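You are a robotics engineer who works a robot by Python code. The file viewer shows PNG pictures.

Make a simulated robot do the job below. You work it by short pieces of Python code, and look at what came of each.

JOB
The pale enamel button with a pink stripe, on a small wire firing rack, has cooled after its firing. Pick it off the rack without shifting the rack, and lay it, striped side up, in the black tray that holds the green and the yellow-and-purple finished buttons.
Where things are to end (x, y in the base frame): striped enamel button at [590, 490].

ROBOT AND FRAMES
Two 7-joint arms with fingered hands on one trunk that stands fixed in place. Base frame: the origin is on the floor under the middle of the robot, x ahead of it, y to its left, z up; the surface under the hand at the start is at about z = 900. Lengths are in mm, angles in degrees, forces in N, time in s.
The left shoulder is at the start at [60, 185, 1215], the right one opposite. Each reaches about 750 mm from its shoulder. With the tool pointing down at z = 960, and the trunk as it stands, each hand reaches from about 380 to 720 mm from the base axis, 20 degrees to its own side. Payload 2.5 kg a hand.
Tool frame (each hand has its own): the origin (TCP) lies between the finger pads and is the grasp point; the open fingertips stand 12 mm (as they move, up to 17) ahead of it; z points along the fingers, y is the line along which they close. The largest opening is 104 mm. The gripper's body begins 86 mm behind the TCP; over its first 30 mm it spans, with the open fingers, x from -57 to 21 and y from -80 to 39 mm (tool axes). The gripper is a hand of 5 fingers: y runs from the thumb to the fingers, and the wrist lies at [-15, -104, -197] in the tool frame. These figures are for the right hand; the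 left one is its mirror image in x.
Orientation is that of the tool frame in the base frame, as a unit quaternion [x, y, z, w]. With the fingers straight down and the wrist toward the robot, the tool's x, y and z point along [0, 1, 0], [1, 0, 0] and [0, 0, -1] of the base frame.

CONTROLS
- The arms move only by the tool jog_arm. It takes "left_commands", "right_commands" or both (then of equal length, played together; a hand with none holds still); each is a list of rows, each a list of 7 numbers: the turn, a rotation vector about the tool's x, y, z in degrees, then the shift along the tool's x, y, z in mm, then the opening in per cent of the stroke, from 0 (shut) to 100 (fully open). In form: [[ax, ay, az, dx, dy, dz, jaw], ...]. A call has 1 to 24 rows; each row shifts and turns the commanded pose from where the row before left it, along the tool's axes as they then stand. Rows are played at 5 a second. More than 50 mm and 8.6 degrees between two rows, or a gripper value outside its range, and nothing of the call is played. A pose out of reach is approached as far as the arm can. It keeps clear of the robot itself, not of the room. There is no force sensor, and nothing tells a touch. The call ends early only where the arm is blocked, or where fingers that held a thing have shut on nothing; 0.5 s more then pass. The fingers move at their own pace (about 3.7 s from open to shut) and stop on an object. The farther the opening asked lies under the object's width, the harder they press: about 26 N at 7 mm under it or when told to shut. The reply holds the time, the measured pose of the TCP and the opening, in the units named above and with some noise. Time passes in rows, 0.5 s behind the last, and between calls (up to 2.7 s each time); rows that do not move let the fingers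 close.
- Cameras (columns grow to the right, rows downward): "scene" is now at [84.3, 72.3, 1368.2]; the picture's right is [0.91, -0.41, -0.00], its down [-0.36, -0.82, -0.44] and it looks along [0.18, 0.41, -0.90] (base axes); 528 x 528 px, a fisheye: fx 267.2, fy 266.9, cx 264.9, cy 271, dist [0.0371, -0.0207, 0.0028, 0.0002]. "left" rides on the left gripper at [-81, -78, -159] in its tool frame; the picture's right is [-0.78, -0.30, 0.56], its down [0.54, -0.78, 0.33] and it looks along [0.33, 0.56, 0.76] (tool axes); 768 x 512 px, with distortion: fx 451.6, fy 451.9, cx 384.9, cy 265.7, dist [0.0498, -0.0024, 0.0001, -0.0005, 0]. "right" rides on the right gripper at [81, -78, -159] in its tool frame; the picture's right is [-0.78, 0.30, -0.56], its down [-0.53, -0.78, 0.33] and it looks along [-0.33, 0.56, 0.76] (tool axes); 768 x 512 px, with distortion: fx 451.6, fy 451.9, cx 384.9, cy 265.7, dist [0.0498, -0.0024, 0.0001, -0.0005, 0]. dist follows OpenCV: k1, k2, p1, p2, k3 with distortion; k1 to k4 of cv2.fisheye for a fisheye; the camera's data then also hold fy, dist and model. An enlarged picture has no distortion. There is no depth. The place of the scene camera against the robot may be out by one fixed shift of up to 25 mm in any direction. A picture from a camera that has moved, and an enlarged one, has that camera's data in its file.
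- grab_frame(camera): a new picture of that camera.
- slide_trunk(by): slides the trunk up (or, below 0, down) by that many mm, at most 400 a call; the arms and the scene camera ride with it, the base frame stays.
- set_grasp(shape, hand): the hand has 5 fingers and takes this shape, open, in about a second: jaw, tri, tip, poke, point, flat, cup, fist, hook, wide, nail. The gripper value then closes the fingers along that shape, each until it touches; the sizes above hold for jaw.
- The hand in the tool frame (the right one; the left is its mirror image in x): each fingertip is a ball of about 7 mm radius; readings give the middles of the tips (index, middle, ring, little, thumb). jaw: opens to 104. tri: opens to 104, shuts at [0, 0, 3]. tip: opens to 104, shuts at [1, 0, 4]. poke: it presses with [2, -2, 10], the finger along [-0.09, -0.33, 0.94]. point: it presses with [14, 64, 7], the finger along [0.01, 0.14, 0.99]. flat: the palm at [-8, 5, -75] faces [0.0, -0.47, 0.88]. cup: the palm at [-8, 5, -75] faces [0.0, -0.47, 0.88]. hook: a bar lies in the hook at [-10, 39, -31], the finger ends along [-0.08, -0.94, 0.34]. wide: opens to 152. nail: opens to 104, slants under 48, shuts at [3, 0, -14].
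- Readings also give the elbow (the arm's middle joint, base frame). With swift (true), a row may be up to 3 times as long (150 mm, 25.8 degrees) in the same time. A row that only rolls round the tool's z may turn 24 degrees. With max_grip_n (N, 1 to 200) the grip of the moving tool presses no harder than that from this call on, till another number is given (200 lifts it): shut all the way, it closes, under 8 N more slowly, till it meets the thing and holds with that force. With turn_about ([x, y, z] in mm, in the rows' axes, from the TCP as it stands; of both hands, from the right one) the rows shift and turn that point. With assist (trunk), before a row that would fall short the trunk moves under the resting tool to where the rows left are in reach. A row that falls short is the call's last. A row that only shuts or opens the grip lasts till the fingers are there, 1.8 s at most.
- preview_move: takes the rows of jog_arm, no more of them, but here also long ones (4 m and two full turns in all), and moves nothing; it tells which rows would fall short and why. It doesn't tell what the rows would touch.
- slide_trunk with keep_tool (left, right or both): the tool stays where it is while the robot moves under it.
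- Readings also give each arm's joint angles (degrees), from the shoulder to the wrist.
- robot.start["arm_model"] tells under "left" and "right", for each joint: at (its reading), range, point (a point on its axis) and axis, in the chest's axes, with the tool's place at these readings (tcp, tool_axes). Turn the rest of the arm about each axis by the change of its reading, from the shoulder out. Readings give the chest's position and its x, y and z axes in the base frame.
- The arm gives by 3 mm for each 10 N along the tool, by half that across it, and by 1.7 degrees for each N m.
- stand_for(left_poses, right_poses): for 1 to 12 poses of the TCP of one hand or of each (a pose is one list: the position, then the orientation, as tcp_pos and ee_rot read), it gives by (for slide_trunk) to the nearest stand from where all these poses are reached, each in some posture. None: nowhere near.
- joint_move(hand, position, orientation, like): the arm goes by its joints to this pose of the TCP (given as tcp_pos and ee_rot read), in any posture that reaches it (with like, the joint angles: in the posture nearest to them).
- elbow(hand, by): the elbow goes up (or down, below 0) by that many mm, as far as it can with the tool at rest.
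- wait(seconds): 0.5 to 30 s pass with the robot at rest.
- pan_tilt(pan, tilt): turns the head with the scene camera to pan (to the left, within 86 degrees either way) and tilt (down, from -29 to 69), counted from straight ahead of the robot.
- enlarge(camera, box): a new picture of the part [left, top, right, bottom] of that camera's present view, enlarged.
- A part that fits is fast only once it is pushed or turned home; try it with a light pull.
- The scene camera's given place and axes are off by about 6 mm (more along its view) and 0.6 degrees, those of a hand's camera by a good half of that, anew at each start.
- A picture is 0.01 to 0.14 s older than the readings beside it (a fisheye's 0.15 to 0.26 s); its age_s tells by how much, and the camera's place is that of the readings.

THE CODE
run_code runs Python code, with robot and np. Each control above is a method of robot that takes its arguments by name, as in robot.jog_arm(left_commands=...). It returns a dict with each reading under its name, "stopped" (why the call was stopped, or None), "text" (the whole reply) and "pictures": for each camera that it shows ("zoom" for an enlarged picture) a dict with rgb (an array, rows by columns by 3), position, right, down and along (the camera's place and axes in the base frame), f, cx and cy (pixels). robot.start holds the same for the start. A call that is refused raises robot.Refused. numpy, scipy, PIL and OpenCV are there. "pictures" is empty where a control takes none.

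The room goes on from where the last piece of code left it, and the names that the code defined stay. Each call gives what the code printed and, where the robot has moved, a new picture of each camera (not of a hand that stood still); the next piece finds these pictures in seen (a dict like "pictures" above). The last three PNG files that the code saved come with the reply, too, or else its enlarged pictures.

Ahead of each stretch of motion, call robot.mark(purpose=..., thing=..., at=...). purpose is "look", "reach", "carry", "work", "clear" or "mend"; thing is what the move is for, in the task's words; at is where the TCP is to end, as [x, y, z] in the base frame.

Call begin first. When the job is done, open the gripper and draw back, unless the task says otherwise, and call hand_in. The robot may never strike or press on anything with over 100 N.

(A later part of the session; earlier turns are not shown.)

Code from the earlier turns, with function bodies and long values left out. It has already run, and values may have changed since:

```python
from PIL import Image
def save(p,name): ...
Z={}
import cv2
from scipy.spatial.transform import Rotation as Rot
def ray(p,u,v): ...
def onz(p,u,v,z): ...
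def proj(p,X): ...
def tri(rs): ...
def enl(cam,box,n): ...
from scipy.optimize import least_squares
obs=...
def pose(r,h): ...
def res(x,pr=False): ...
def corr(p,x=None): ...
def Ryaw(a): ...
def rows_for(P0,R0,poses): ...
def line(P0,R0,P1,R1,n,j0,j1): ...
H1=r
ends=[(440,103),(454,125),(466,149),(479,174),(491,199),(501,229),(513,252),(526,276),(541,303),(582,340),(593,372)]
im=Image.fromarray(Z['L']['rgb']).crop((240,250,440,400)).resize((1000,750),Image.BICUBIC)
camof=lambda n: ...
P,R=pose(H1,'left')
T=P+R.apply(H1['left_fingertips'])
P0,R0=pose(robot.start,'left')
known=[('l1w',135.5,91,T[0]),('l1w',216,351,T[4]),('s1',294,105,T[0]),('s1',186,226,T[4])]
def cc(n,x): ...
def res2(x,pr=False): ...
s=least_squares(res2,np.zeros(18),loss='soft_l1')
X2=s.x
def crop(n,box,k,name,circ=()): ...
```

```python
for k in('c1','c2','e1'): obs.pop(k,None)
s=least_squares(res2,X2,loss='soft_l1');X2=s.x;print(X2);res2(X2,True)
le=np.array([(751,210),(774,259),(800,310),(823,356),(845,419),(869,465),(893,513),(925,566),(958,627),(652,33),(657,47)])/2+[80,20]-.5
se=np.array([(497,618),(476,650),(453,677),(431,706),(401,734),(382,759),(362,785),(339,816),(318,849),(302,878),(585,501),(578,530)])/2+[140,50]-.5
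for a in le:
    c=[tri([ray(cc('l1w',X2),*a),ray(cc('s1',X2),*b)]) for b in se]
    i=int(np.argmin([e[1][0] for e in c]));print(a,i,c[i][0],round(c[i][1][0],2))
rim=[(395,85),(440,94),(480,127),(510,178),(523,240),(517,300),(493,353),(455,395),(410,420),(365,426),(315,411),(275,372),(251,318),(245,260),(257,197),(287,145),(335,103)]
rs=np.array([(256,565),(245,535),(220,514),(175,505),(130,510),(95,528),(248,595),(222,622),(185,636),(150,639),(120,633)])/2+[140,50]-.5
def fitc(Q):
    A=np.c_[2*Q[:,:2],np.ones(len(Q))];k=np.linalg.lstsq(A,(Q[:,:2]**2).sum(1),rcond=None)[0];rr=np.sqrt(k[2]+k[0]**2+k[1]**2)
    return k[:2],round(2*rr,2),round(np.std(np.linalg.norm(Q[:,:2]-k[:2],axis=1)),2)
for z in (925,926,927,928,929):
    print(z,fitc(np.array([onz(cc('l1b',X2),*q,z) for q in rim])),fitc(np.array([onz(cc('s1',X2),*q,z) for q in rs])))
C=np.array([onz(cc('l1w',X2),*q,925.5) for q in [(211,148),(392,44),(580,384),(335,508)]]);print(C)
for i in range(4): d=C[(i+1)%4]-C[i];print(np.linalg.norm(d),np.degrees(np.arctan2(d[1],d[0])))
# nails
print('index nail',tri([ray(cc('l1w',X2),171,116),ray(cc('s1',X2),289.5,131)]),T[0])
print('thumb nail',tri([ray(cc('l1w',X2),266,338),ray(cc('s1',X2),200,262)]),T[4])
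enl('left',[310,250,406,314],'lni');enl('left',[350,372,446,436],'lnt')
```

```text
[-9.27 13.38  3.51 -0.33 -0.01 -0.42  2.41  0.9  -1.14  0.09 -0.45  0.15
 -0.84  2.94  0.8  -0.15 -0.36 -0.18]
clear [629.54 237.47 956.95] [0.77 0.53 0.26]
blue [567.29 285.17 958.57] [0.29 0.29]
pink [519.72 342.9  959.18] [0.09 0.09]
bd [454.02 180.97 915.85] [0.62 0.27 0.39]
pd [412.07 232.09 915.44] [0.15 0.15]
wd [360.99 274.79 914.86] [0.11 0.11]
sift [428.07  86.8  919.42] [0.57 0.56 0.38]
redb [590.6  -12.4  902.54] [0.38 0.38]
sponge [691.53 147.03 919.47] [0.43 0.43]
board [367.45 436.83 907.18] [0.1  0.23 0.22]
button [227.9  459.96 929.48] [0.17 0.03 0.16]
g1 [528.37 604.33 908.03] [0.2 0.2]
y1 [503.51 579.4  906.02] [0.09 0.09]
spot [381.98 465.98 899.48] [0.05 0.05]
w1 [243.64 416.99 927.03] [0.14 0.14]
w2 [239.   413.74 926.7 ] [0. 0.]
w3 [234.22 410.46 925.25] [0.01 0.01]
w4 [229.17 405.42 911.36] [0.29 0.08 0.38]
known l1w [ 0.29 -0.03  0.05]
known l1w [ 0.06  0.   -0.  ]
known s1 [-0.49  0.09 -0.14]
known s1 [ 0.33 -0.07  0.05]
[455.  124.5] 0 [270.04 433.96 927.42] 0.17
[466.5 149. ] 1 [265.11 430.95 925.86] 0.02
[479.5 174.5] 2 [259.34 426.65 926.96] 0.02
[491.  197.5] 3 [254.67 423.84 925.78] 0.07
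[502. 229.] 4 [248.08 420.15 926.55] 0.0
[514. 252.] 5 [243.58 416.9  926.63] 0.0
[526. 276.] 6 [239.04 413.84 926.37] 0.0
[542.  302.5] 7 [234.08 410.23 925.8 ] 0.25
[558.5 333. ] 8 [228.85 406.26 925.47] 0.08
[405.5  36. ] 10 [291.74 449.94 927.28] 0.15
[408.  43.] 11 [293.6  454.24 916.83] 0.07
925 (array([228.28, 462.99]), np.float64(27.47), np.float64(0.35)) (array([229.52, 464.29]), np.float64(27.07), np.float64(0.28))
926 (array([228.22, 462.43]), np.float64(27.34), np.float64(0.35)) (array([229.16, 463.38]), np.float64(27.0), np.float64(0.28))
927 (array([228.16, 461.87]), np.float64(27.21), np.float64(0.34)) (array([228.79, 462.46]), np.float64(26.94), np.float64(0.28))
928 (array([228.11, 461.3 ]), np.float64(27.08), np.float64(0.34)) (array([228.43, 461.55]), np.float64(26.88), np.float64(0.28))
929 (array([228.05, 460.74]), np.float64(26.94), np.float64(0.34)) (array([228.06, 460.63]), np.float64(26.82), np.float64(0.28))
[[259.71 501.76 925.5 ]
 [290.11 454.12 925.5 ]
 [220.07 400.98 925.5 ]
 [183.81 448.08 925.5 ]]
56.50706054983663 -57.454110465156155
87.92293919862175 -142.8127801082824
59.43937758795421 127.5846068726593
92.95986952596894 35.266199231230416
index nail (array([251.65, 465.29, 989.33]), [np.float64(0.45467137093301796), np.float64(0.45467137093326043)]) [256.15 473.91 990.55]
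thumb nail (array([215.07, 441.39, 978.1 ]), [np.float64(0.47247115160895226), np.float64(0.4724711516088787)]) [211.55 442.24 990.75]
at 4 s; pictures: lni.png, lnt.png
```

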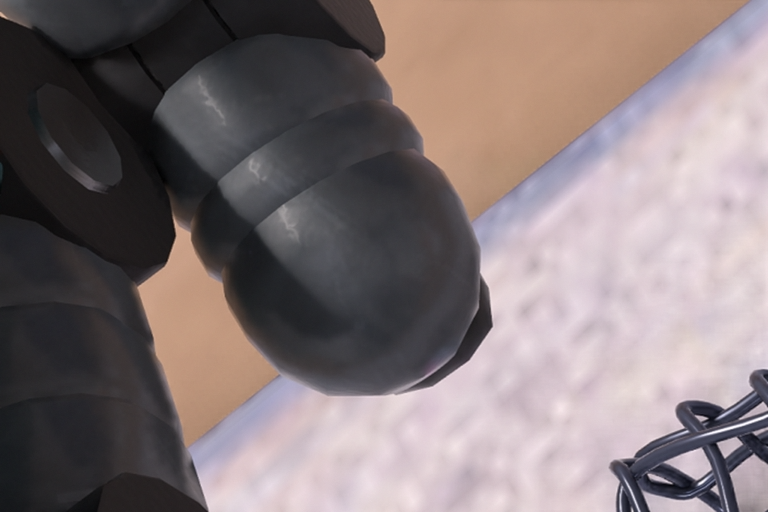

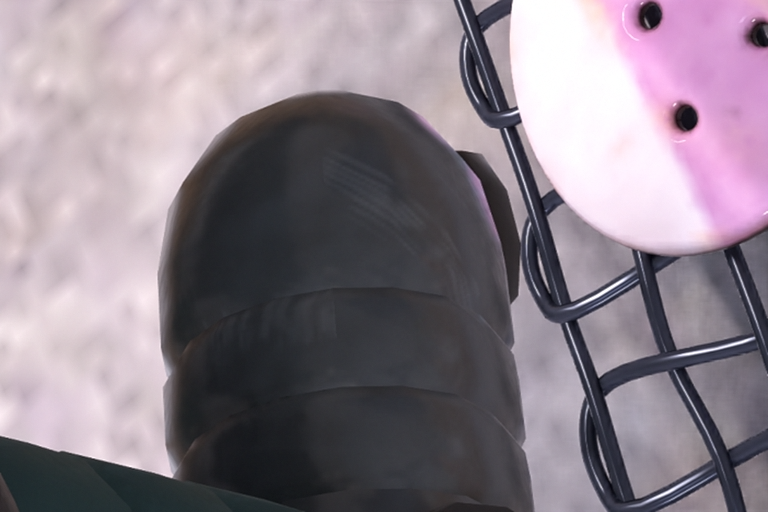

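```python
robot.mark(purpose='reach',thing='striped enamel button',at=[227.7,462,921])
P,_=pose(H1,'left');R=Ryaw(36)
r=robot.jog_arm(left_commands=rows_for(P,R,line(P,R,np.array([227.65,461.95,931]),R,6,34,34)))
print(r['text']);H2=r
enl('left',[310,250,520,440],'l2');enl('scene',[232,155,286,209],'s2')
P,R=pose(H2,'left');T2=P+R.apply(H2['left_fingertips'])
print(T2[[0,4]]);B=np.array([227.9,459.96,929.48])
print(proj(cc('l2',X2),[T2[0],T2[4],B]),proj(cc('s2',X2),[T2[0],T2[4],B]))
```

```text
t: 5.9
left_tcp_pos: [225.2, 462.3, 931.4]
left_ee_rot: [0.455, 0.891, 0.0, 0.0]
left_opening: 34.8
left_shape: nail
left_fingertips: [[-2.1, 25.3, -14.2], [8.9, -4.8, -47.2], [24.8, -7.4, -54.9], [36.3, -8.1, -61.9], [-2.2, -25.2, -15.3]]
left_joint angles: [69.5, 129.3, -104.4, 132.0, 37.5, -36.2, 69.2]
left_elbow: [-89.0, 403.5, 1265.7]
right_tcp_pos: [472.9, 43.5, 1091.7]
right_ee_rot: [0.707, 0.708, -0.002, 0.0]
right_opening: 103.8
right_shape: jaw
right_fingertips: [[6.3, 57.4, 2.8], [-10.9, 58.8, 3.7], [-27.7, 58.2, -0.1], [-43.4, 57.4, -18.8], [-0.2, -58.2, 1.8]]
right_joint angles: [93.9, 11.9, -78.7, 96.4, -121.8, 96.5, -100.6]
right_elbow: [325.9, -221.4, 1237.9]
left joints allow a turn about the tool's z of: [330.0, -120.0]
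trunk travel left (down, up): [-770.0, 80.0]
chest position: [2.3, 1.3, 1214.9]
chest axes: [[1.0, 0.0, -0.0022], [0.0, 1.0, -0.0021], [0.0022, 0.0021, 1.0]]
head pan, tilt: [66.1, 63.5]
[[246.93 475.43 945.6 ]
 [206.08 445.74 946.7 ]]
[[224.15 108.48]
 [316.21 405.29]
 [333.43 258.52]] [[300.42 193.31]
 [207.81 304.54]
 [261.59 291.63]]
at 6 s; pictures: scene, left, l2.png, s2.png
```

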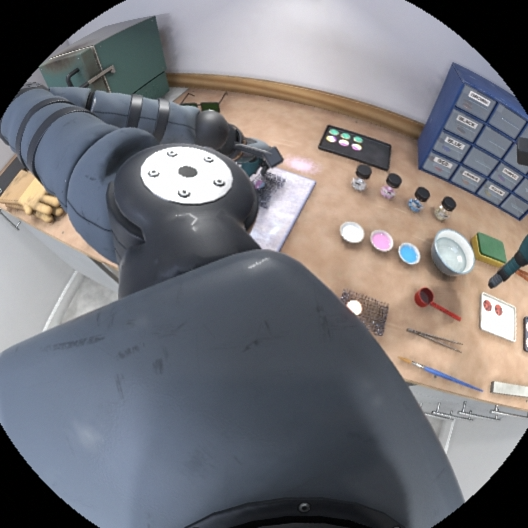

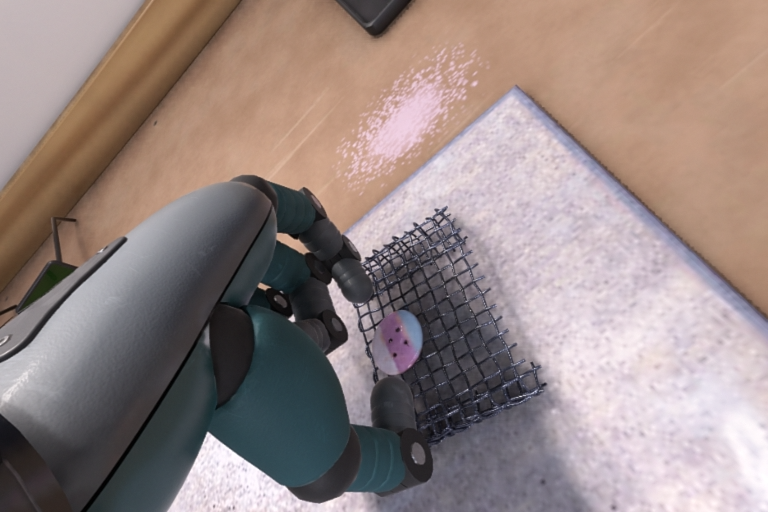

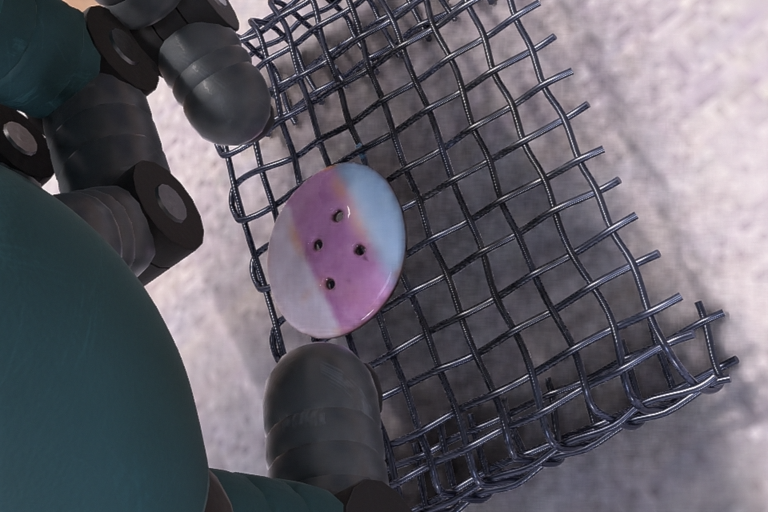

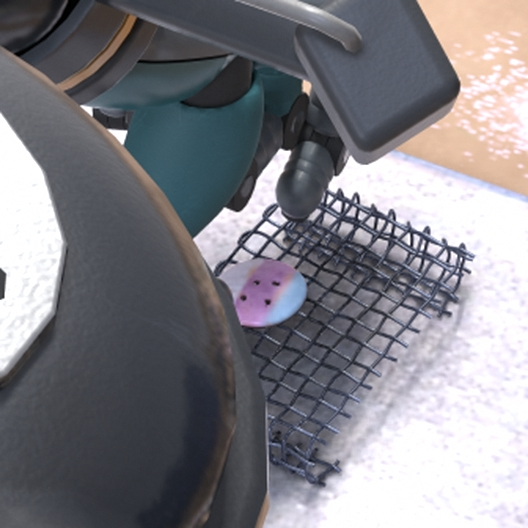

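```python
for n,rr in (('L',robot.start),('l1w',H1),('l2',H2)):
    P,R=pose(rr,'left');p=Z[n]
    with np.printoptions(precision=4): print(n,p['position'],R.inv().apply(p['position']-P),R.inv().apply(p['along']),p['along'],p['right'])
r=robot.grab_frame(camera='left');print(r['text'],r['pictures']['left']['position'])
print(tri([ray(cc('l2',X2),336.3,248.3),ray(cc('l1b',X2),386.3,254.3)]))
print(tri([ray(cc('l2',X2),336.3,248.3),ray(cc('s2',X2),261.3,291.3)]))
print('index',tri([ray(cc('l2',X2),228,102),ray(cc('s2',X2),299,192)]))
for a,b in [((604,149),(491,197.5)),((621,180),(502,229)),((637,215),(514,252)),((660,253),(526,276)),((682,296),(542,302.5)),((589,104),(479.5,174.5))]:
    print(tri([ray(cc('l2',X2),*a),ray(cc('l1w',X2),*b)]))
crop('l2',(150,20,450,480),2,'a.png',[(228,102,44),(322,398,55)])
crop('s2',(200,130,360,340),4,'b.png',[(299,192,24)])
```

```text
L [ 201.8  262.3 1270.2] [ -81.2804  -77.7302 -160.    ] [0.3331 0.5554 0.7619] [ 0.5545  0.3347 -0.7619] [-0.2955 -0.7767 -0.5562]
l1w [ 217.1  348.4 1133.4] [ -79.8061  -78.678  -157.0877] [0.3357 0.5569 0.7597] [ 0.2536  0.5971 -0.761 ] [ 0.2167 -0.8018 -0.5568]
l2 [ 210.4  350.5 1090.7] [ -81.8889  -77.5402 -159.3   ] [0.3335 0.5558 0.7615] [ 0.2547  0.596  -0.7615] [ 0.2138 -0.8027 -0.5567]
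taken [ 210.4  350.5 1090.7]
(array([228.3 , 456.38, 934.97]), [np.float64(0.6800083919717866), np.float64(0.6800083919717772)])
(array([229.75, 463.51, 925.06]), [np.float64(0.625860842959342), np.float64(0.6258608429593855)])
index (array([249.22, 480.56, 940.19]), [np.float64(0.7185558954814605), np.float64(0.7185558954815805)])
(array([268.43, 452.6 , 850.21]), [np.float64(0.39683459152459555), np.float64(0.39683459152445033)])
(array([256.74, 439.37, 872.18]), [np.float64(0.5095302102166479), np.float64(0.5095302102168987)])
(array([251.85, 437.9 , 865.19]), [np.float64(0.2971313687337457), np.float64(0.2971313687337804)])
(array([248.52, 440.95, 842.96]), [np.float64(0.5448276721206032), np.float64(0.5448276721207768)])
(array([243.32, 442.29, 822.  ]), [np.float64(0.136029231126043), np.float64(0.13602923112613086)])
(array([270.05, 446.02, 876.83]), [np.float64(0.4425571884617939), np.float64(0.44255718846185116)])
at 6 s; pictures: a.png, b.png
```

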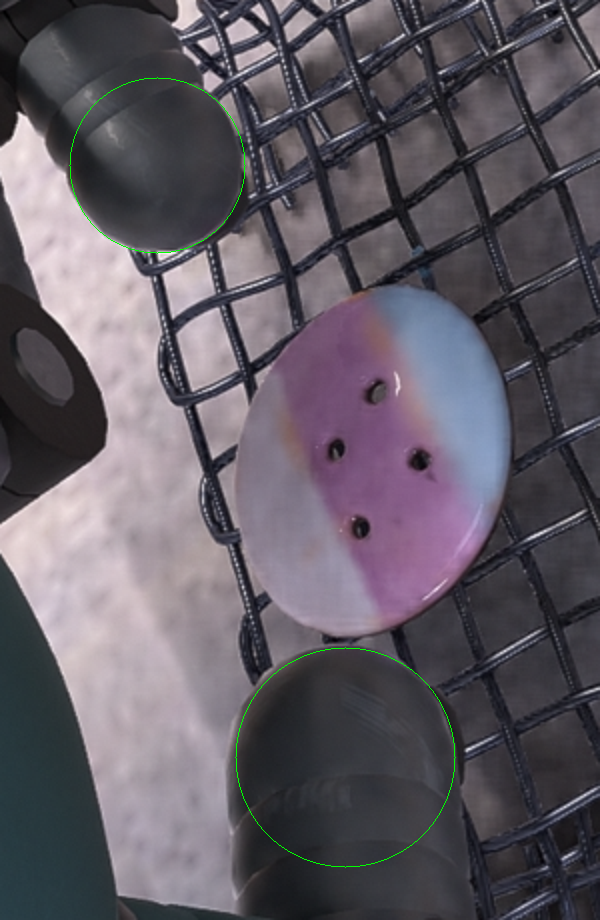

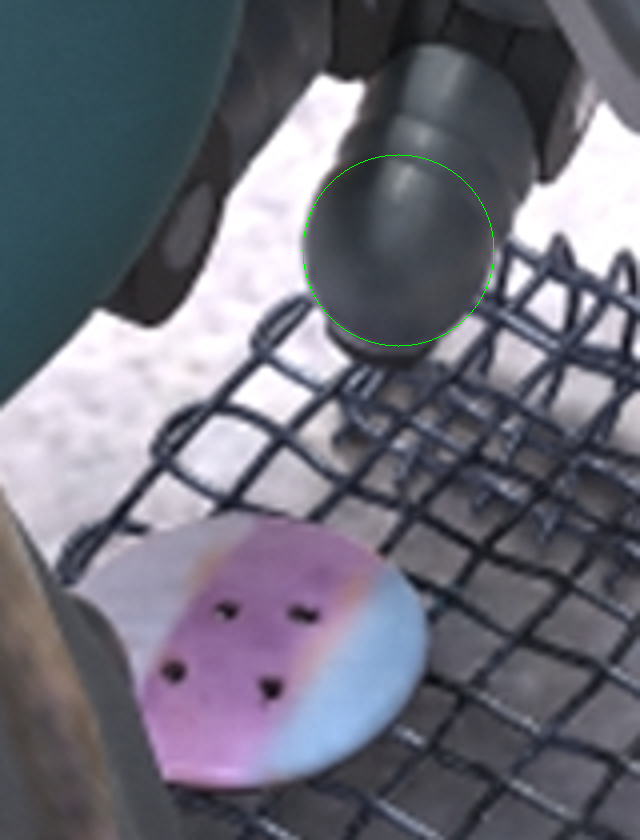

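```python
obs['button']=[('l1b',386.3,254.3),('s1',222.3,335.3),('l2',336.3,248.3),('s2',261.3,291.3)]
l2e={1:(557,36),2:(573,70),3:(589,104),4:(604,149),5:(621,180),6:(637,215),7:(660,253),8:(682,296)}
for k in('w1','w2','w3'): obs.pop(k,None)
for i in range(9):
    obs['e%d'%i]=[('l1w',*le[i]),('s1',*se[i])]+([('l2',*l2e[i])] if i in l2e else [])+({5:[('l',522,415)],6:[('l',547,435)],7:[('l',575,455)]}.get(i,[]))
obs['w4'].append(('l2',725,313))
obs['I1']=[('l1w',135.5,91),('s1',294.5,104.5)];obs['T1']=[('l1w',216.5,350.5),('s1',185,225.5)]
obs['I2']=[('l2',228,102),('s2',299,192)]
Z['L2']=seen['left'];obs['board'].append(('L2',515.5,85))
def cc3(n,x):
    q=cc(n,x)
    if camof(n)==1:
        k=int(n[1]) if n[1:2].isdigit() else 0
        q['position']=q['position']+x[18+3*k:21+3*k]
    return q
def res3(x,pr=False):
    out=[];XX={}
    for k,v in obs.items():
        rs=[ray(cc3(n,x),a,b) for n,a,b in v]
        X,e=tri(rs);XX[k]=X
        if pr: print(k,X,np.array(e))
        for o,d in rs: out+=list(np.cross(X-o,d)/(0.2 if X[0]<330 else 0.6))
    out+=list((XX['I1']-T[0]-x[27:30])/.6)+list((XX['T1']-T[4]-x[27:30])/.6)+list((XX['I2']-T2[0]-x[30:33])/.6)
    o,d=ray(cc3('l2',x),322,398);out+=list(np.cross(T2[4]+x[30:33]-o,d)/.6)
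    out+=list(x[:3]/14)+list(x[3:6]/0.5)+list(x[6:9]/[2,2,3])+list(x[9:12]/.3)+list(x[12:15]/[2,2,3])+list(x[15:18]/.3)+list(x[18:]/.8)
    return XX if pr else np.array(out)
s=least_squares(res3,np.r_[X2,np.zeros(15)],loss='soft_l1');X3=s.x;print(X3);XX=res3(X3,True)
P,R=pose(H2,'left');Pt=P+X3[30:33]
for k in('button','I2'): print(k,R.inv().apply(XX[k]-Pt))
zm=np.mean([XX['e%d'%i][2] for i in range(9)]);print('mesh',zm,Pt[2]-zm)
c=fitc(np.array([onz(cc3('l1b',X3),*q,XX['button'][2]-.7) for q in rim]));print(c,R.inv().apply(np.r_[c[0],zm]-Pt))
```

```text
[-7.47 11.32  3.79 -0.5  -0.1  -0.6   1.06  1.46 -0.02  0.18 -0.27  0.06
 -0.86  2.53  0.23 -0.09 -0.49 -0.31 -0.17  0.    0.85  0.73 -0.21 -0.73
 -0.76  0.18 -0.19  0.51  0.41 -0.22 -0.   -0.31  0.75]
clear [626.76 237.9  959.79] [0.54 0.39 0.17]
blue [565.06 285.24 961.12] [0.13 0.13]
pink [518.19 342.71 961.17] [0.08 0.08]
bd [453.1  181.49 918.56] [0.68 0.33 0.41]
pd [411.8  232.37 917.36] [0.21 0.21]
wd [361.15 274.97 916.18] [0.19 0.19]
sift [427.48  87.82 922.37] [0.41 0.56 0.44]
redb [588.83 -10.01 906.11] [0.15 0.15]
sponge [688.5  148.41 922.54] [0.43 0.43]
board [367.6  436.91 907.72] [0.17 0.33 0.32 0.42]
button [228.67 460.81 928.65] [0.33 0.1  0.38 0.09]
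g1 [524.84 601.33 910.27] [0.03 0.03]
y1 [500.56 576.92 908.09] [0.02 0.02]
spot [383.39 467.06 897.63] [0.03 0.03]
w4 [229.84 405.8  911.08] [0.18 0.19 0.28 0.23]
e0 [270.62 434.43 927.09] [0.11 0.11]
e1 [265.77 431.34 925.64] [0.18 0.05 0.2 ]
e2 [260.09 427.24 926.56] [0.19 0.07 0.21]
e3 [255.4  424.44 925.32] [0.07 0.05 0.12]
e4 [248.74 420.75 926.07] [0.05 0.12 0.07]
e5 [244.37 417.63 926.02] [0.15 0.09 0.06 0.19]
e6 [239.71 414.48 925.88] [0.03 0.17 0.09 0.06]
e7 [234.82 410.8  925.35] [0.14 0.15 0.06 0.05]
e8 [229.62 407.03 924.81] [0.08 0.09 0.14]
I1 [256.84 474.58 989.74] [0.33 0.33]
T1 [212.12 442.63 990.88] [0.28 0.28]
I2 [246.66 474.9  946.66] [0.09 0.09]
button [-2.99  2.12  3.5 ]
I2 [ -2.13  24.95 -14.51]
mesh 925.8576827796813 6.289082831053861
(array([228.79, 461.47]), np.float64(26.89), np.float64(0.35)) [-2.53  2.6   6.29]
at 6 s; pictures: none, as the robot has not moved
```

```python
robot.mark(purpose='reach',thing='striped enamel button',at=[227,463,918.5])
r=robot.jog_arm(left_commands=[[0,0,0,-.2,1.0,4,34],[0,0,0,-.2,1.0,4.5,34],[0,0,0,0,0,3,34],[0,0,0,0,0,1.5,34]])
print(r['text']);H3=r
enl('left',[310,250,520,440],'l3');enl('scene',[232,155,286,209],'s3');print(Z['l3']['position'])
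```

```text
t: 7.0
left_tcp_pos: [226.7, 463.3, 920.0]
left_ee_rot: [0.455, 0.891, 0.001, 0.0]
left_opening: 35.1
left_shape: nail
left_fingertips: [[-1.7, 23.5, -14.0], [8.9, -4.8, -47.2], [24.8, -7.4, -54.9], [36.3, -8.1, -61.9], [-2.2, -25.2, -15.3]]
left_joint angles: [71.5, 127.6, -108.0, 130.5, 33.9, -35.9, 71.2]
left_elbow: [-84.9, 414.1, 1255.3]
right_tcp_pos: [472.8, 43.2, 1091.9]
right_ee_rot: [0.707, 0.708, -0.001, 0.001]
right_opening: 103.8
right_shape: jaw
right_fingertips: [[6.3, 57.4, 2.8], [-10.9, 58.8, 3.7], [-27.7, 58.2, -0.1], [-43.4, 57.4, -18.8], [-0.2, -58.2, 1.8]]
right_joint angles: [93.9, 11.8, -78.7, 96.5, -121.9, 96.5, -100.6]
right_elbow: [325.9, -221.4, 1237.9]
left joints allow a turn about the tool's z of: [330.0, -120.0]
trunk travel left (down, up): [-770.0, 80.0]
chest position: [2.2, 0.9, 1215.0]
chest axes: [[1.0, 0.0, -0.0021], [0.0, 1.0, -0.0017], [0.0021, 0.0017, 1.0]]
head pan, tilt: [66.1, 63.5]
[ 210.4  350.8 1078.6]
at 7 s; pictures: scene, left, l3.png, s3.png
```

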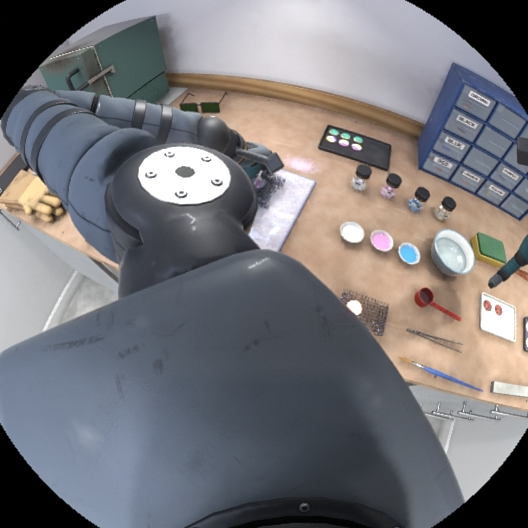

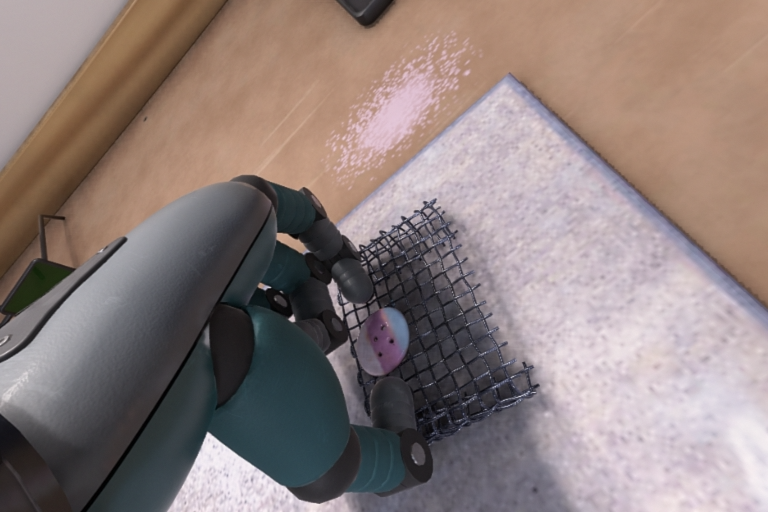

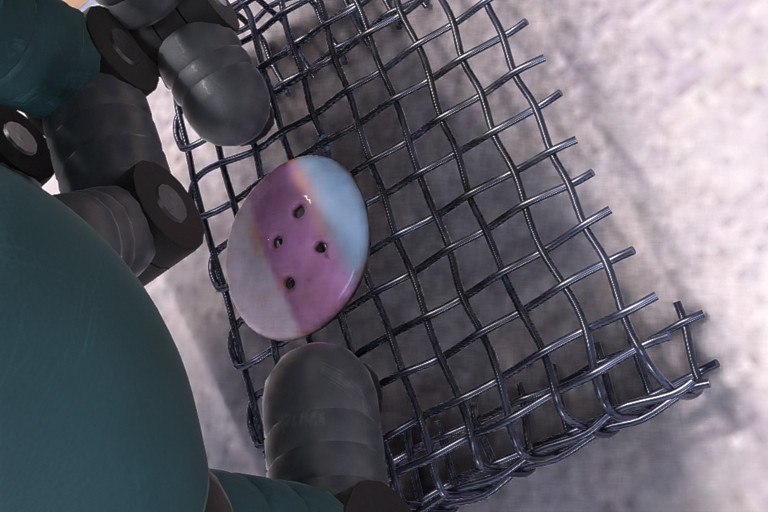

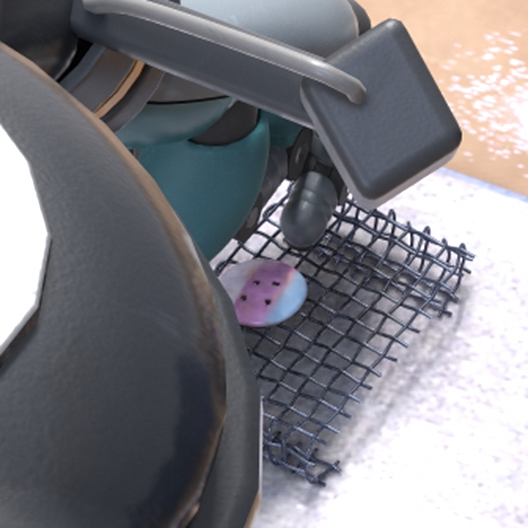

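```python
l3e={1:(527,21),2:(544,57),3:(562,92),4:(577,140),5:(594,173),6:(611,209),7:(635,249),8:(657,295)}
pts=[(XX['e%d'%i],v) for i,v in l3e.items()]+[(XX['button'],(297,245.8))]*3+[(XX['w4'],(705,313))]
def c3(d):
    q=cc('l3',X3);q['position']=q['position']+d;return q
s=least_squares(lambda d:np.r_[np.concatenate([proj(c3(d),X)[0]-v for X,v in pts])/1.5,d/.8],np.zeros(3));print(s.x,np.abs(s.fun).max())
print('camera moved',c3(s.x)['position']-cc3('l2',X3)['position'])
I,e=tri([ray(c3(s.x),229,102),ray(cc('s3',X3),305,222)]);print(I,e,I[2]-zm,Ryaw(36).inv().apply(XX['button']-I))
o,d=ray(c3(s.x),320.5,398);Tb=o+d*(I[2]+.5-o[2])/d[2];print(Ryaw(36).inv().apply(XX['button']-Tb))
crop('l3',(150,20,450,480),2,'a.png',[(229,102,44),(320.5,398,55)])
crop('s3',(200,130,360,340),4,'b.png',[(305,222,24)])
```

```text
[ 0.71  0.76 -0.92] 1.498734374644755
camera moved [  1.47   0.88 -12.83]
[248.64 475.64 934.28] [np.float64(0.1919517642815543), np.float64(0.19195176428164967)] 8.426435428073887 [ -0.26 -24.88   5.64]
[-0.86 24.68  6.14]
at 7 s; pictures: a.png, b.png
```

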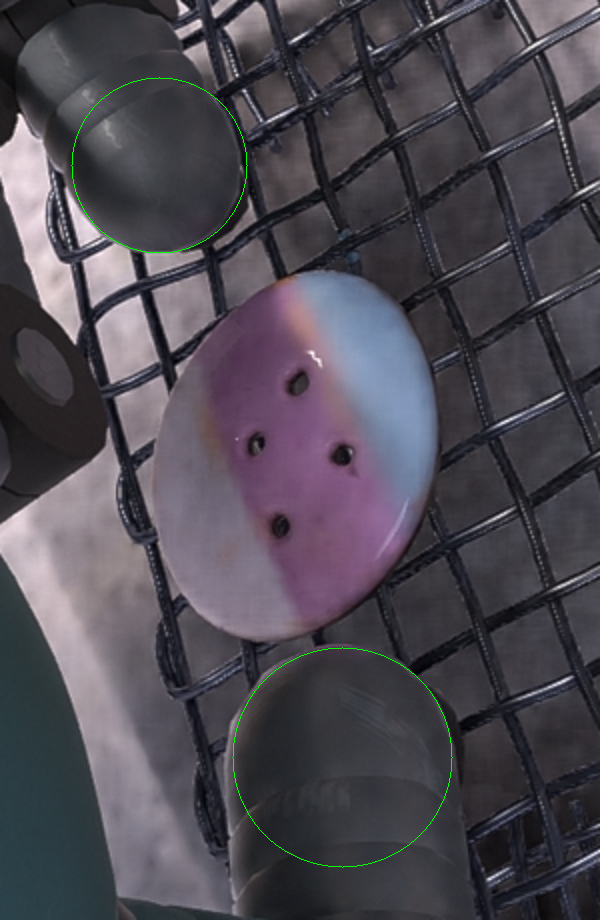

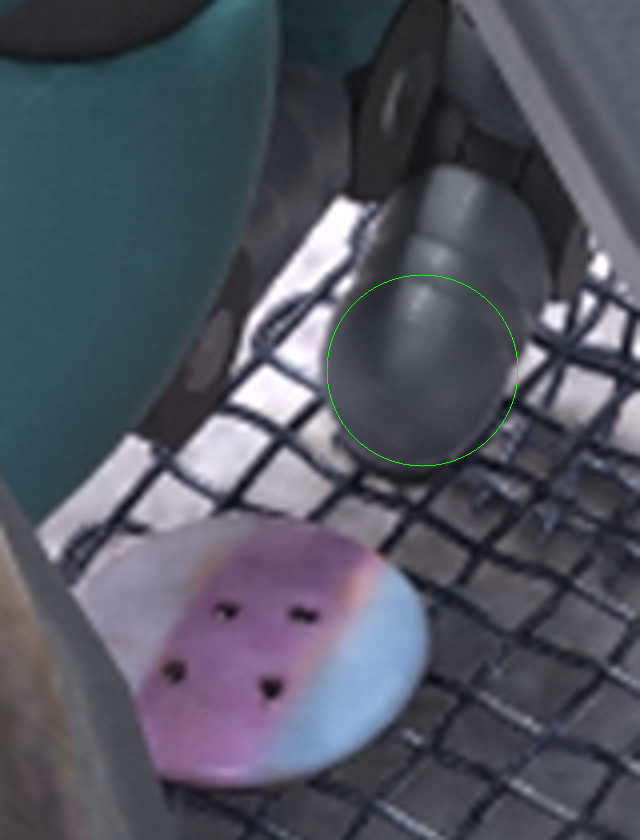

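```python
r=robot.jog_arm(left_commands=[[0,0,0,-.3,.2,1.5,34],[0,0,0,0,0,0,0],[0,0,0,0,0,0,0]],max_grip_n=5)
print(r['text']);H4=r
enl('left',[310,250,520,440],'l4');enl('scene',[232,155,286,209],'s4');print(Z['l4']['position'])
```

```text
t: 8.8
left_tcp_pos: [227.3, 463.1, 921.8]
left_ee_rot: [0.455, 0.891, 0.001, 0.0]
left_opening: 21.1
left_shape: nail
left_fingertips: [[-2.6, 16.8, -13.8], [7.9, -4.6, -54.6], [24.9, -7.3, -61.6], [35.6, -8.3, -66.7], [-1.9, -19.5, -14.8]]
left_joint angles: [71.6, 127.4, -107.9, 130.5, 33.9, -36.0, 71.3]
left_elbow: [-85.1, 411.3, 1255.8]
right_tcp_pos: [472.9, 43.3, 1091.8]
right_ee_rot: [0.707, 0.708, -0.001, 0.001]
right_opening: 103.8
right_shape: jaw
right_fingertips: [[6.3, 57.4, 2.8], [-10.9, 58.8, 3.7], [-27.7, 58.2, -0.1], [-43.4, 57.4, -18.8], [-0.2, -58.2, 1.8]]
right_joint angles: [93.9, 11.8, -78.7, 96.3, -121.9, 96.5, -100.6]
right_elbow: [325.9, -221.4, 1237.9]
left joints allow a turn about the tool's z of: [330.0, -110.0]
trunk travel left (down, up): [-770.0, 80.0]
chest position: [1.8, 0.9, 1214.3]
chest axes: [[1.0, 0.0, -0.002], [0.0, 1.0, -0.0016], [0.002, 0.0016, 1.0]]
head pan, tilt: [66.1, 63.5]
[ 212.4  351.1 1078. ]
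at 9 s; pictures: scene, left, l4.png, s4.png
```

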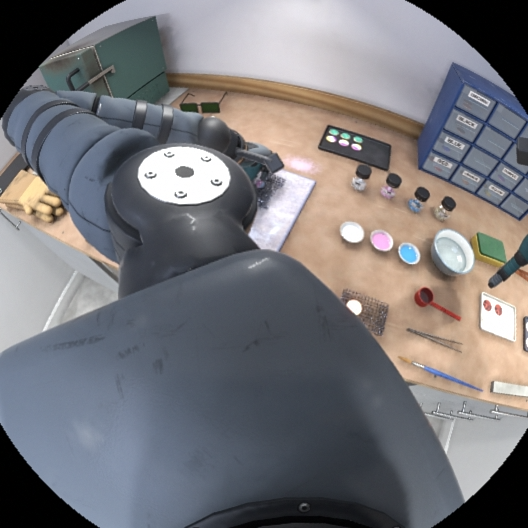

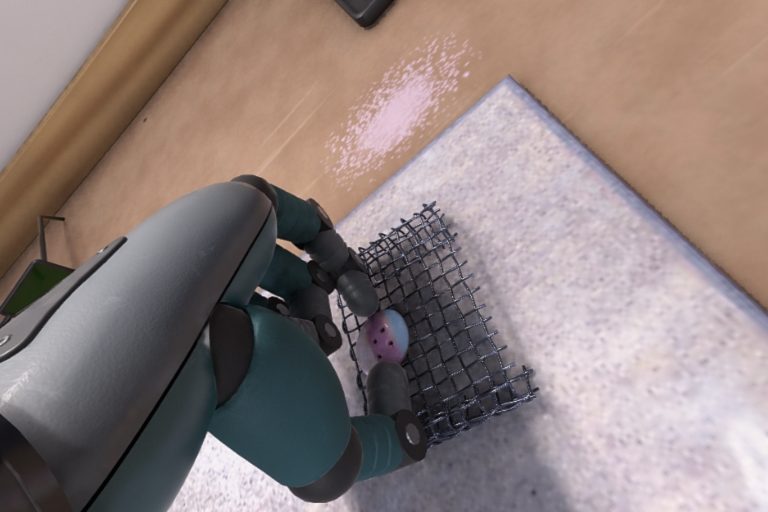

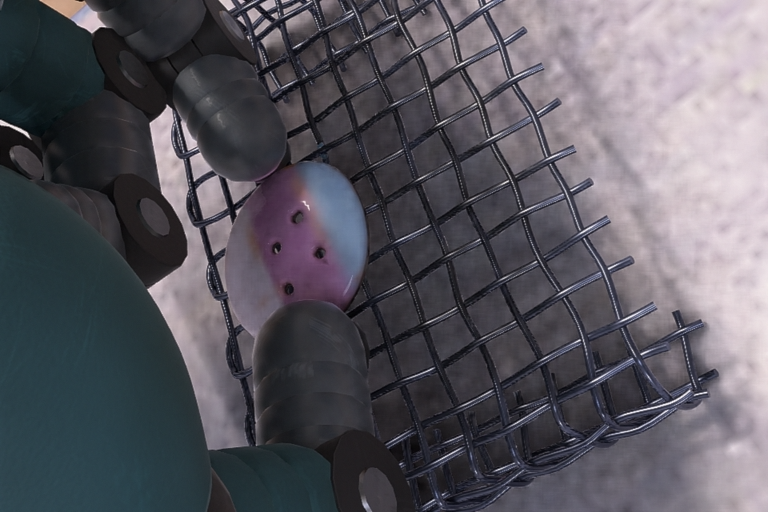

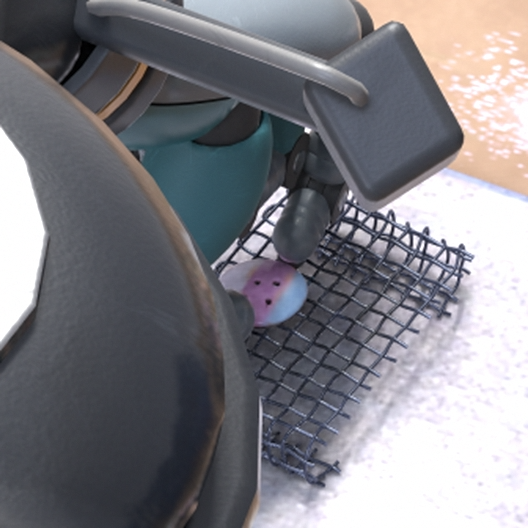

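```python
robot.mark(purpose='carry',thing='striped enamel button',at=[227,463,950])
r=robot.jog_arm(left_commands=[[0,0,0,0,0,-8,0]]*4)
print(r['text']);H5=r
enl('left',[310,250,520,440],'l5');enl('scene',[232,155,286,209],'s5');print(Z['l5']['position'])
enl('scene',[315,110,415,210],'s5t')
```

```text
t: 10.0
left_tcp_pos: [228.6, 462.8, 949.6]
left_ee_rot: [0.455, 0.89, 0.0, 0.0]
left_opening: 20.9
left_shape: nail
left_fingertips: [[-0.9, 17.0, -13.5], [8.5, -3.3, -54.1], [25.3, -5.5, -61.5], [36.3, -6.9, -66.6], [-1.9, -19.5, -14.8]]
left_joint angles: [67.8, 130.8, -99.3, 132.9, 43.7, -37.0, 65.3]
left_elbow: [-92.6, 400.7, 1272.7]
right_tcp_pos: [473.1, 43.5, 1091.8]
right_ee_rot: [0.707, 0.708, -0.002, 0.0]
right_opening: 103.8
right_shape: jaw
right_fingertips: [[6.3, 57.4, 2.8], [-10.9, 58.8, 3.7], [-27.7, 58.2, -0.1], [-43.4, 57.4, -18.8], [-0.2, -58.2, 1.8]]
right_joint angles: [93.9, 11.9, -78.7, 96.4, -121.9, 96.5, -100.6]
right_elbow: [325.9, -221.4, 1237.9]
left joints allow a turn about the tool's z of: [20.0, -120.0]
trunk travel left (down, up): [-770.0, 80.0]
chest position: [2.3, 2.5, 1215.0]
chest axes: [[1.0, 0.0, -0.0022], [0.0, 1.0, -0.002], [0.0022, 0.002, 1.0]]
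head pan, tilt: [66.1, 63.5]
[ 212.2  351.9 1108. ]
at 10 s; pictures: scene, left, l5.png, s5.png, s5t.png
```

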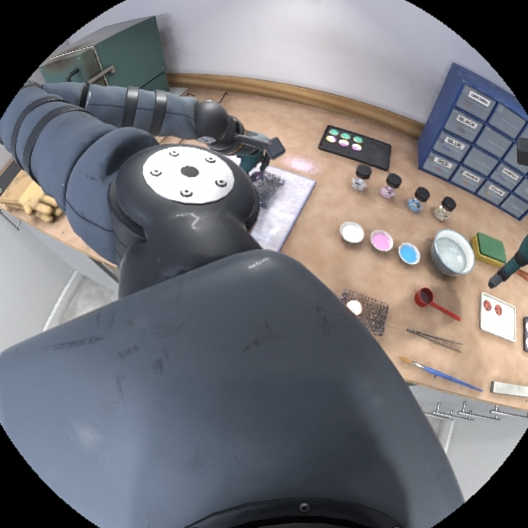

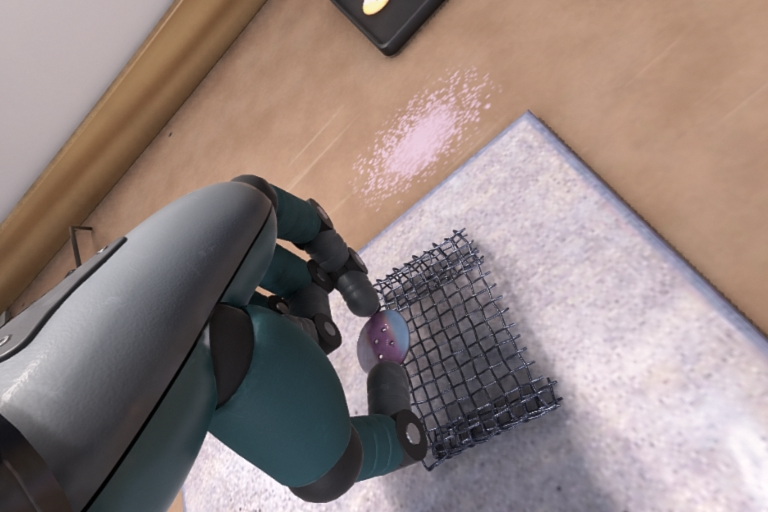

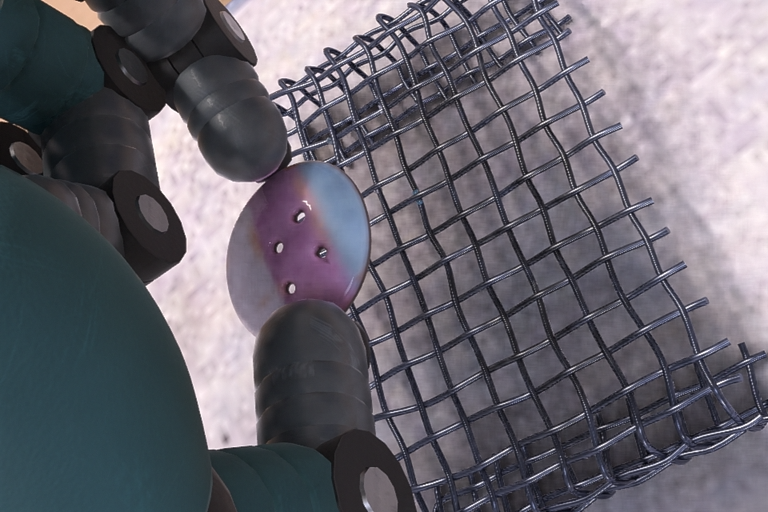

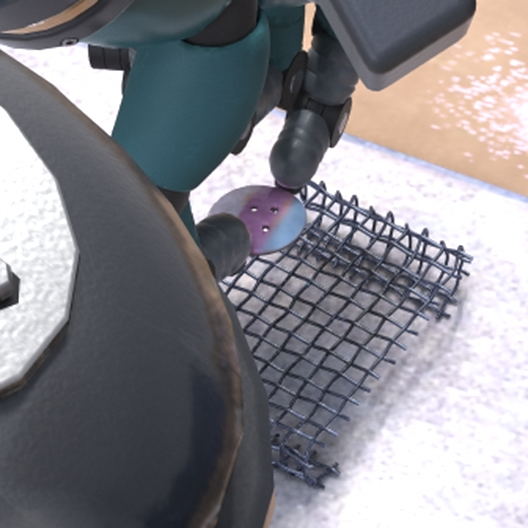

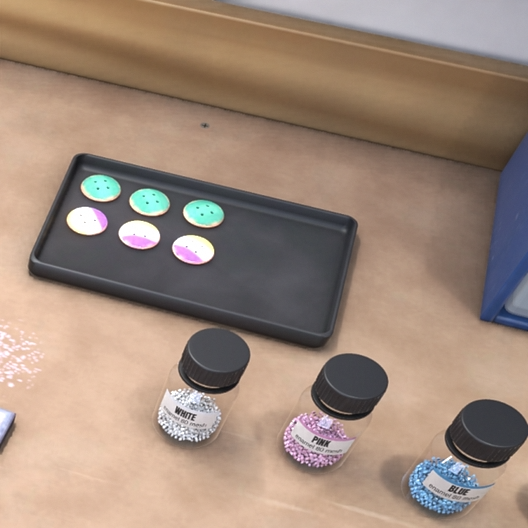

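```python
print('white jar',onz(cc('s5t',X3),219,348,958),'goal px',proj(cc('s5t',X3),[590,490,903]))
P=np.array([227.8,463.2,949.4]);R=Ryaw(35.9);G=np.array([589.5,492.3,925.])
n=20;ps=[]
for i in range(1,n+1):
    t=i/n;s_=t*t*(3-2*t)
    X=P+(G-P)*s_;X[2]+=38*np.sin(np.pi*t)
    ps.append((X,R,0))
pv=robot.preview_move(left_commands=rows_for(P,R,ps+[(G-[0,0,32],R,0)]));print(pv['text'])
if 'every row is in reach' in pv['text']:
    robot.mark(purpose='carry',thing='striped enamel button',at=[589.5,492.3,896])
    r=robot.jog_arm(left_commands=rows_for(P,R,ps));print(r['text']);H6=r
    enl('left',[250,220,610,460],'l6');enl('scene',[330,110,400,180],'s6');print(Z['l6']['position'])
```

```text
white jar [465.14 393.83 958.  ] goal px [[265.35 268.21]]
every row is in reach
left fingertips at the last pose, as now bent (base frame): [[604.0, 501.0, 906.0], [582.0, 498.0, 947.0], [570.0, 509.0, 955.0], [562.0, 518.0, 960.0], [575.0, 479.0, 908.0]]
t: 15.1
left_tcp_pos: [591.1, 491.8, 926.1]
left_ee_rot: [0.455, 0.89, 0.0, 0.0]
left_opening: 20.3
left_shape: nail
left_fingertips: [[-2.9, 17.1, -12.9], [8.1, -3.4, -52.7], [25.3, -5.5, -61.5], [36.3, -6.9, -66.6], [-1.9, -19.4, -13.9]]
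left_joint angles: [72.6, 47.7, -74.1, 37.5, 61.3, -49.5, 33.0]
left_elbow: [252.0, 368.8, 1158.9]
right_tcp_pos: [473.1, 43.7, 1091.7]
right_ee_rot: [0.707, 0.708, -0.002, 0.0]
right_opening: 103.8
right_shape: jaw
right_fingertips: [[6.3, 57.4, 2.8], [-10.9, 58.8, 3.7], [-27.7, 58.2, -0.1], [-43.4, 57.4, -18.8], [-0.2, -58.2, 1.8]]
right_joint angles: [94.0, 11.9, -78.6, 97.1, -121.8, 96.9, -100.2]
right_elbow: [325.7, -223.6, 1237.2]
left joints allow a turn about the tool's z of: [20.0, -30.0]
trunk travel left (down, up): [-770.0, 80.0]
chest position: [4.8, 2.8, 1215.3]
chest axes: [[1.0, 0.0, -0.0045], [0.0, 1.0, -0.0021], [0.0045, 0.0021, 1.0]]
head pan, tilt: [66.1, 63.5]
[ 576.4  380.2 1083.8]
at 15 s; pictures: scene, left, l6.png, s6.png
```

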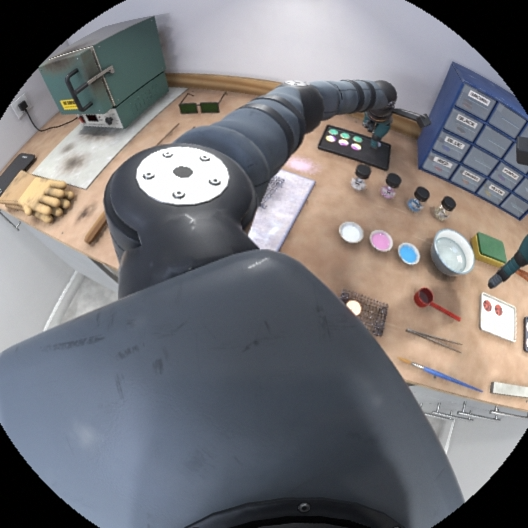

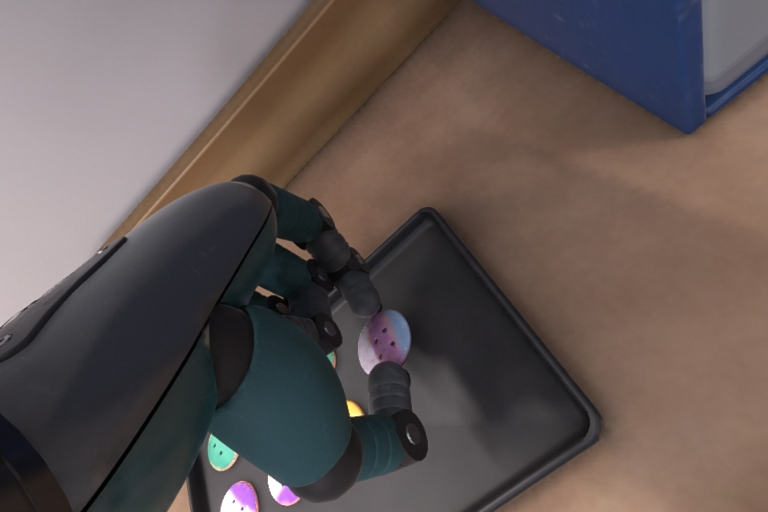

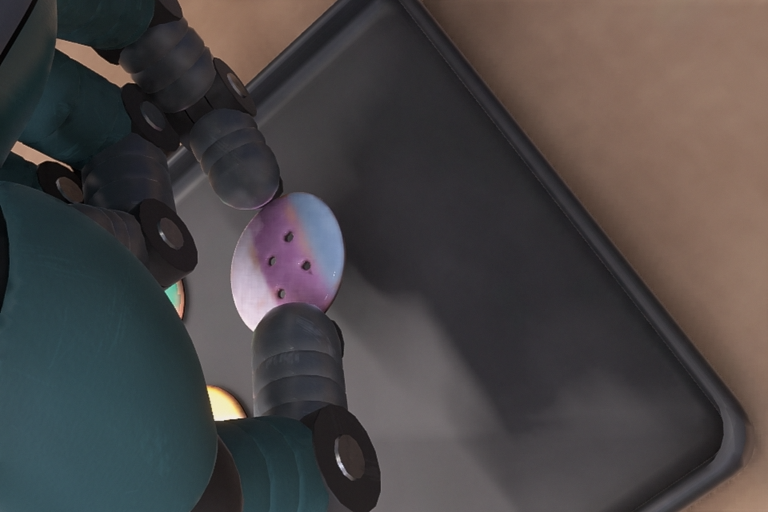

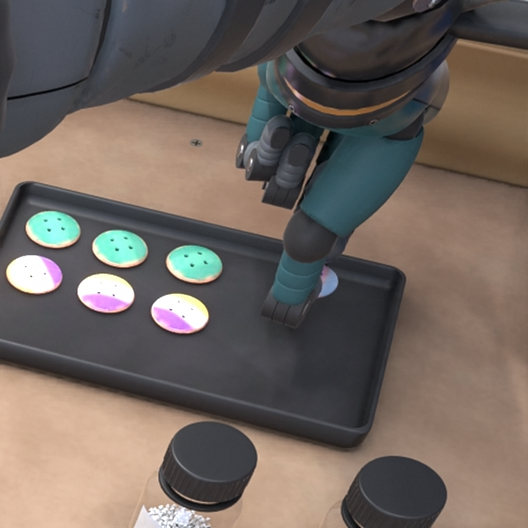

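```python
Z['L6']=seen['left']
enl('left',[180,425,310,512],'l6b')
```

```text
at 15 s; pictures: l6b.png
```

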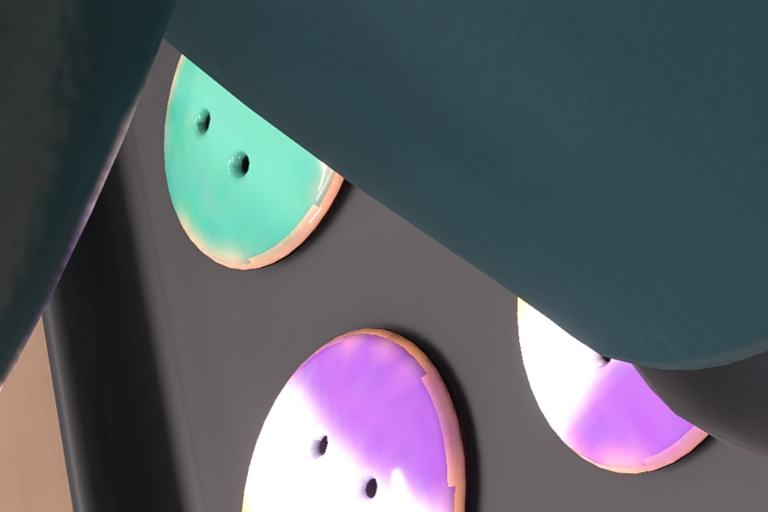

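```python
for x in (X2,X3,np.zeros(18)):
    for a,b in [((105,43),(203,121)),((120,41),(240,164)),((166,68),(320,446)),((182,64),(369,489))]:
        X,e=tri([ray(cc('l1t',x),*a),ray(cc('l6b',x),*b)]);print(X,round(e[0],2))
    print('corner',tri([ray(cc('L6',x),597,424),ray(cc('lj',x),76,303)]))
    g=[(182,57),(167,110),(165,160),(177,218),(205,256),(243,269),(285,256),(320,225),(343,180)]
    for z in (902,906): print(z,fitc(np.array([onz(cc('l6b',x),*q,z) for q in g])))
    print('held',onz(cc('l6',x),287,264.5,933.5))
print('rim',[onz(cc('L6',X3),*q,912) for q in [(428,208),(597,424),(485,508),(365,260)]])
print('others',onz(cc('l6',X3),186,295,904),onz(cc('l6',X3),236,398,904))
```

```text
[525.43 608.61 907.82] 0.42
[523.3  601.61 907.94] 0.64
[505.16 579.53 907.86] 0.2
[503.89 572.74 907.86] 0.71
corner (array([580.17, 411.39, 908.87]), [np.float64(0.9179456269816451), np.float64(0.917945626981734)])
902 (array([527.4 , 607.19]), np.float64(29.65), np.float64(0.15))
906 (array([528.47, 602.11]), np.float64(28.99), np.float64(0.15))
held [592.74 487.88 933.5 ]
[525.64 609.32 907.31] 0.57
[523.5  602.33 907.44] 0.78
[505.4  580.31 907.37] 0.32
[504.12 573.52 907.39] 0.83
corner (array([580.19, 411.86, 908.68]), [np.float64(1.6081309758774756), np.float64(1.6081309758775097)])
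902 (array([527.73, 607.  ]), np.float64(29.36), np.float64(0.14))
906 (array([528.78, 601.96]), np.float64(28.71), np.float64(0.14))
held [592.57 488.72 933.5 ]
[526.11 609.5  906.63] 0.28
[523.97 602.51 906.81] 0.5
[505.85 580.44 906.9 ] 0.06
[504.58 573.65 906.96] 0.57
corner (array([581.16, 412.06, 906.21]), [np.float64(2.0098980296125886), np.float64(2.0098980296126383)])
902 (array([528.22, 606.78]), np.float64(29.12), np.float64(0.14))
906 (array([529.28, 601.79]), np.float64(28.48), np.float64(0.13))
held [593.39 489.15 933.5 ]
rim [array([663.32, 495.73, 912.  ]), array([579.79, 412.81, 912.  ]), array([543.82, 446.25, 912.  ]), array([635.81, 527.69, 912.  ])]
others [585.22 537.76 904.  ] [565.33 516.26 904.  ]
at 15 s; pictures: none, as the robot has not moved
```

```python
robot.mark(purpose='carry',thing='striped enamel button',at=[589,492.8,896.5])
r=robot.jog_arm(left_commands=[[0,0,0,.6,-.3,5,0],[0,0,0,.9,-.5,8,0],[0,0,0,.7,-.3,7,0],[0,0,0,0,0,5,0],[0,0,0,0,0,2.7,0],[0,0,0,0,0,1.5,0]])
print(r['text']);H7=r
enl('left',[250,220,610,460],'l7');enl('scene',[330,110,400,180],'s7');print(Z['l7']['position'])
```

```text
t: 16.5
left_tcp_pos: [587.7, 494.1, 897.4]
left_ee_rot: [0.455, 0.89, -0.001, 0.001]
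left_opening: 20.6
left_shape: nail
left_fingertips: [[-2.6, 17.0, -14.1], [8.1, -3.4, -52.7], [25.3, -5.5, -61.5], [36.3, -6.9, -66.6], [-2.5, -19.5, -15.0]]
left_joint angles: [69.3, 45.8, -73.3, 33.7, 61.8, -45.4, 31.9]
left_elbow: [251.4, 363.9, 1149.8]
right_tcp_pos: [472.9, 43.3, 1091.9]
right_ee_rot: [0.707, 0.708, -0.001, 0.001]
right_opening: 103.8
right_shape: jaw
right_fingertips: [[6.3, 57.4, 2.8], [-10.9, 58.8, 3.7], [-27.7, 58.2, -0.1], [-43.4, 57.4, -18.8], [-0.2, -58.2, 1.8]]
right_joint angles: [94.0, 11.9, -78.6, 97.0, -121.8, 96.8, -100.2]
right_elbow: [325.7, -223.6, 1237.2]
left joints allow a turn about the tool's z of: [10.0, -20.0]
trunk travel left (down, up): [-770.0, 80.0]
chest position: [4.5, 2.4, 1215.3]
chest axes: [[1.0, 0.0, -0.0042], [0.0, 1.0, -0.0018], [0.0042, 0.0018, 1.0]]
head pan, tilt: [66.1, 63.5]
[ 572.4  381.8 1056.1]
at 17 s; pictures: scene, left, l7.png, s7.png
```

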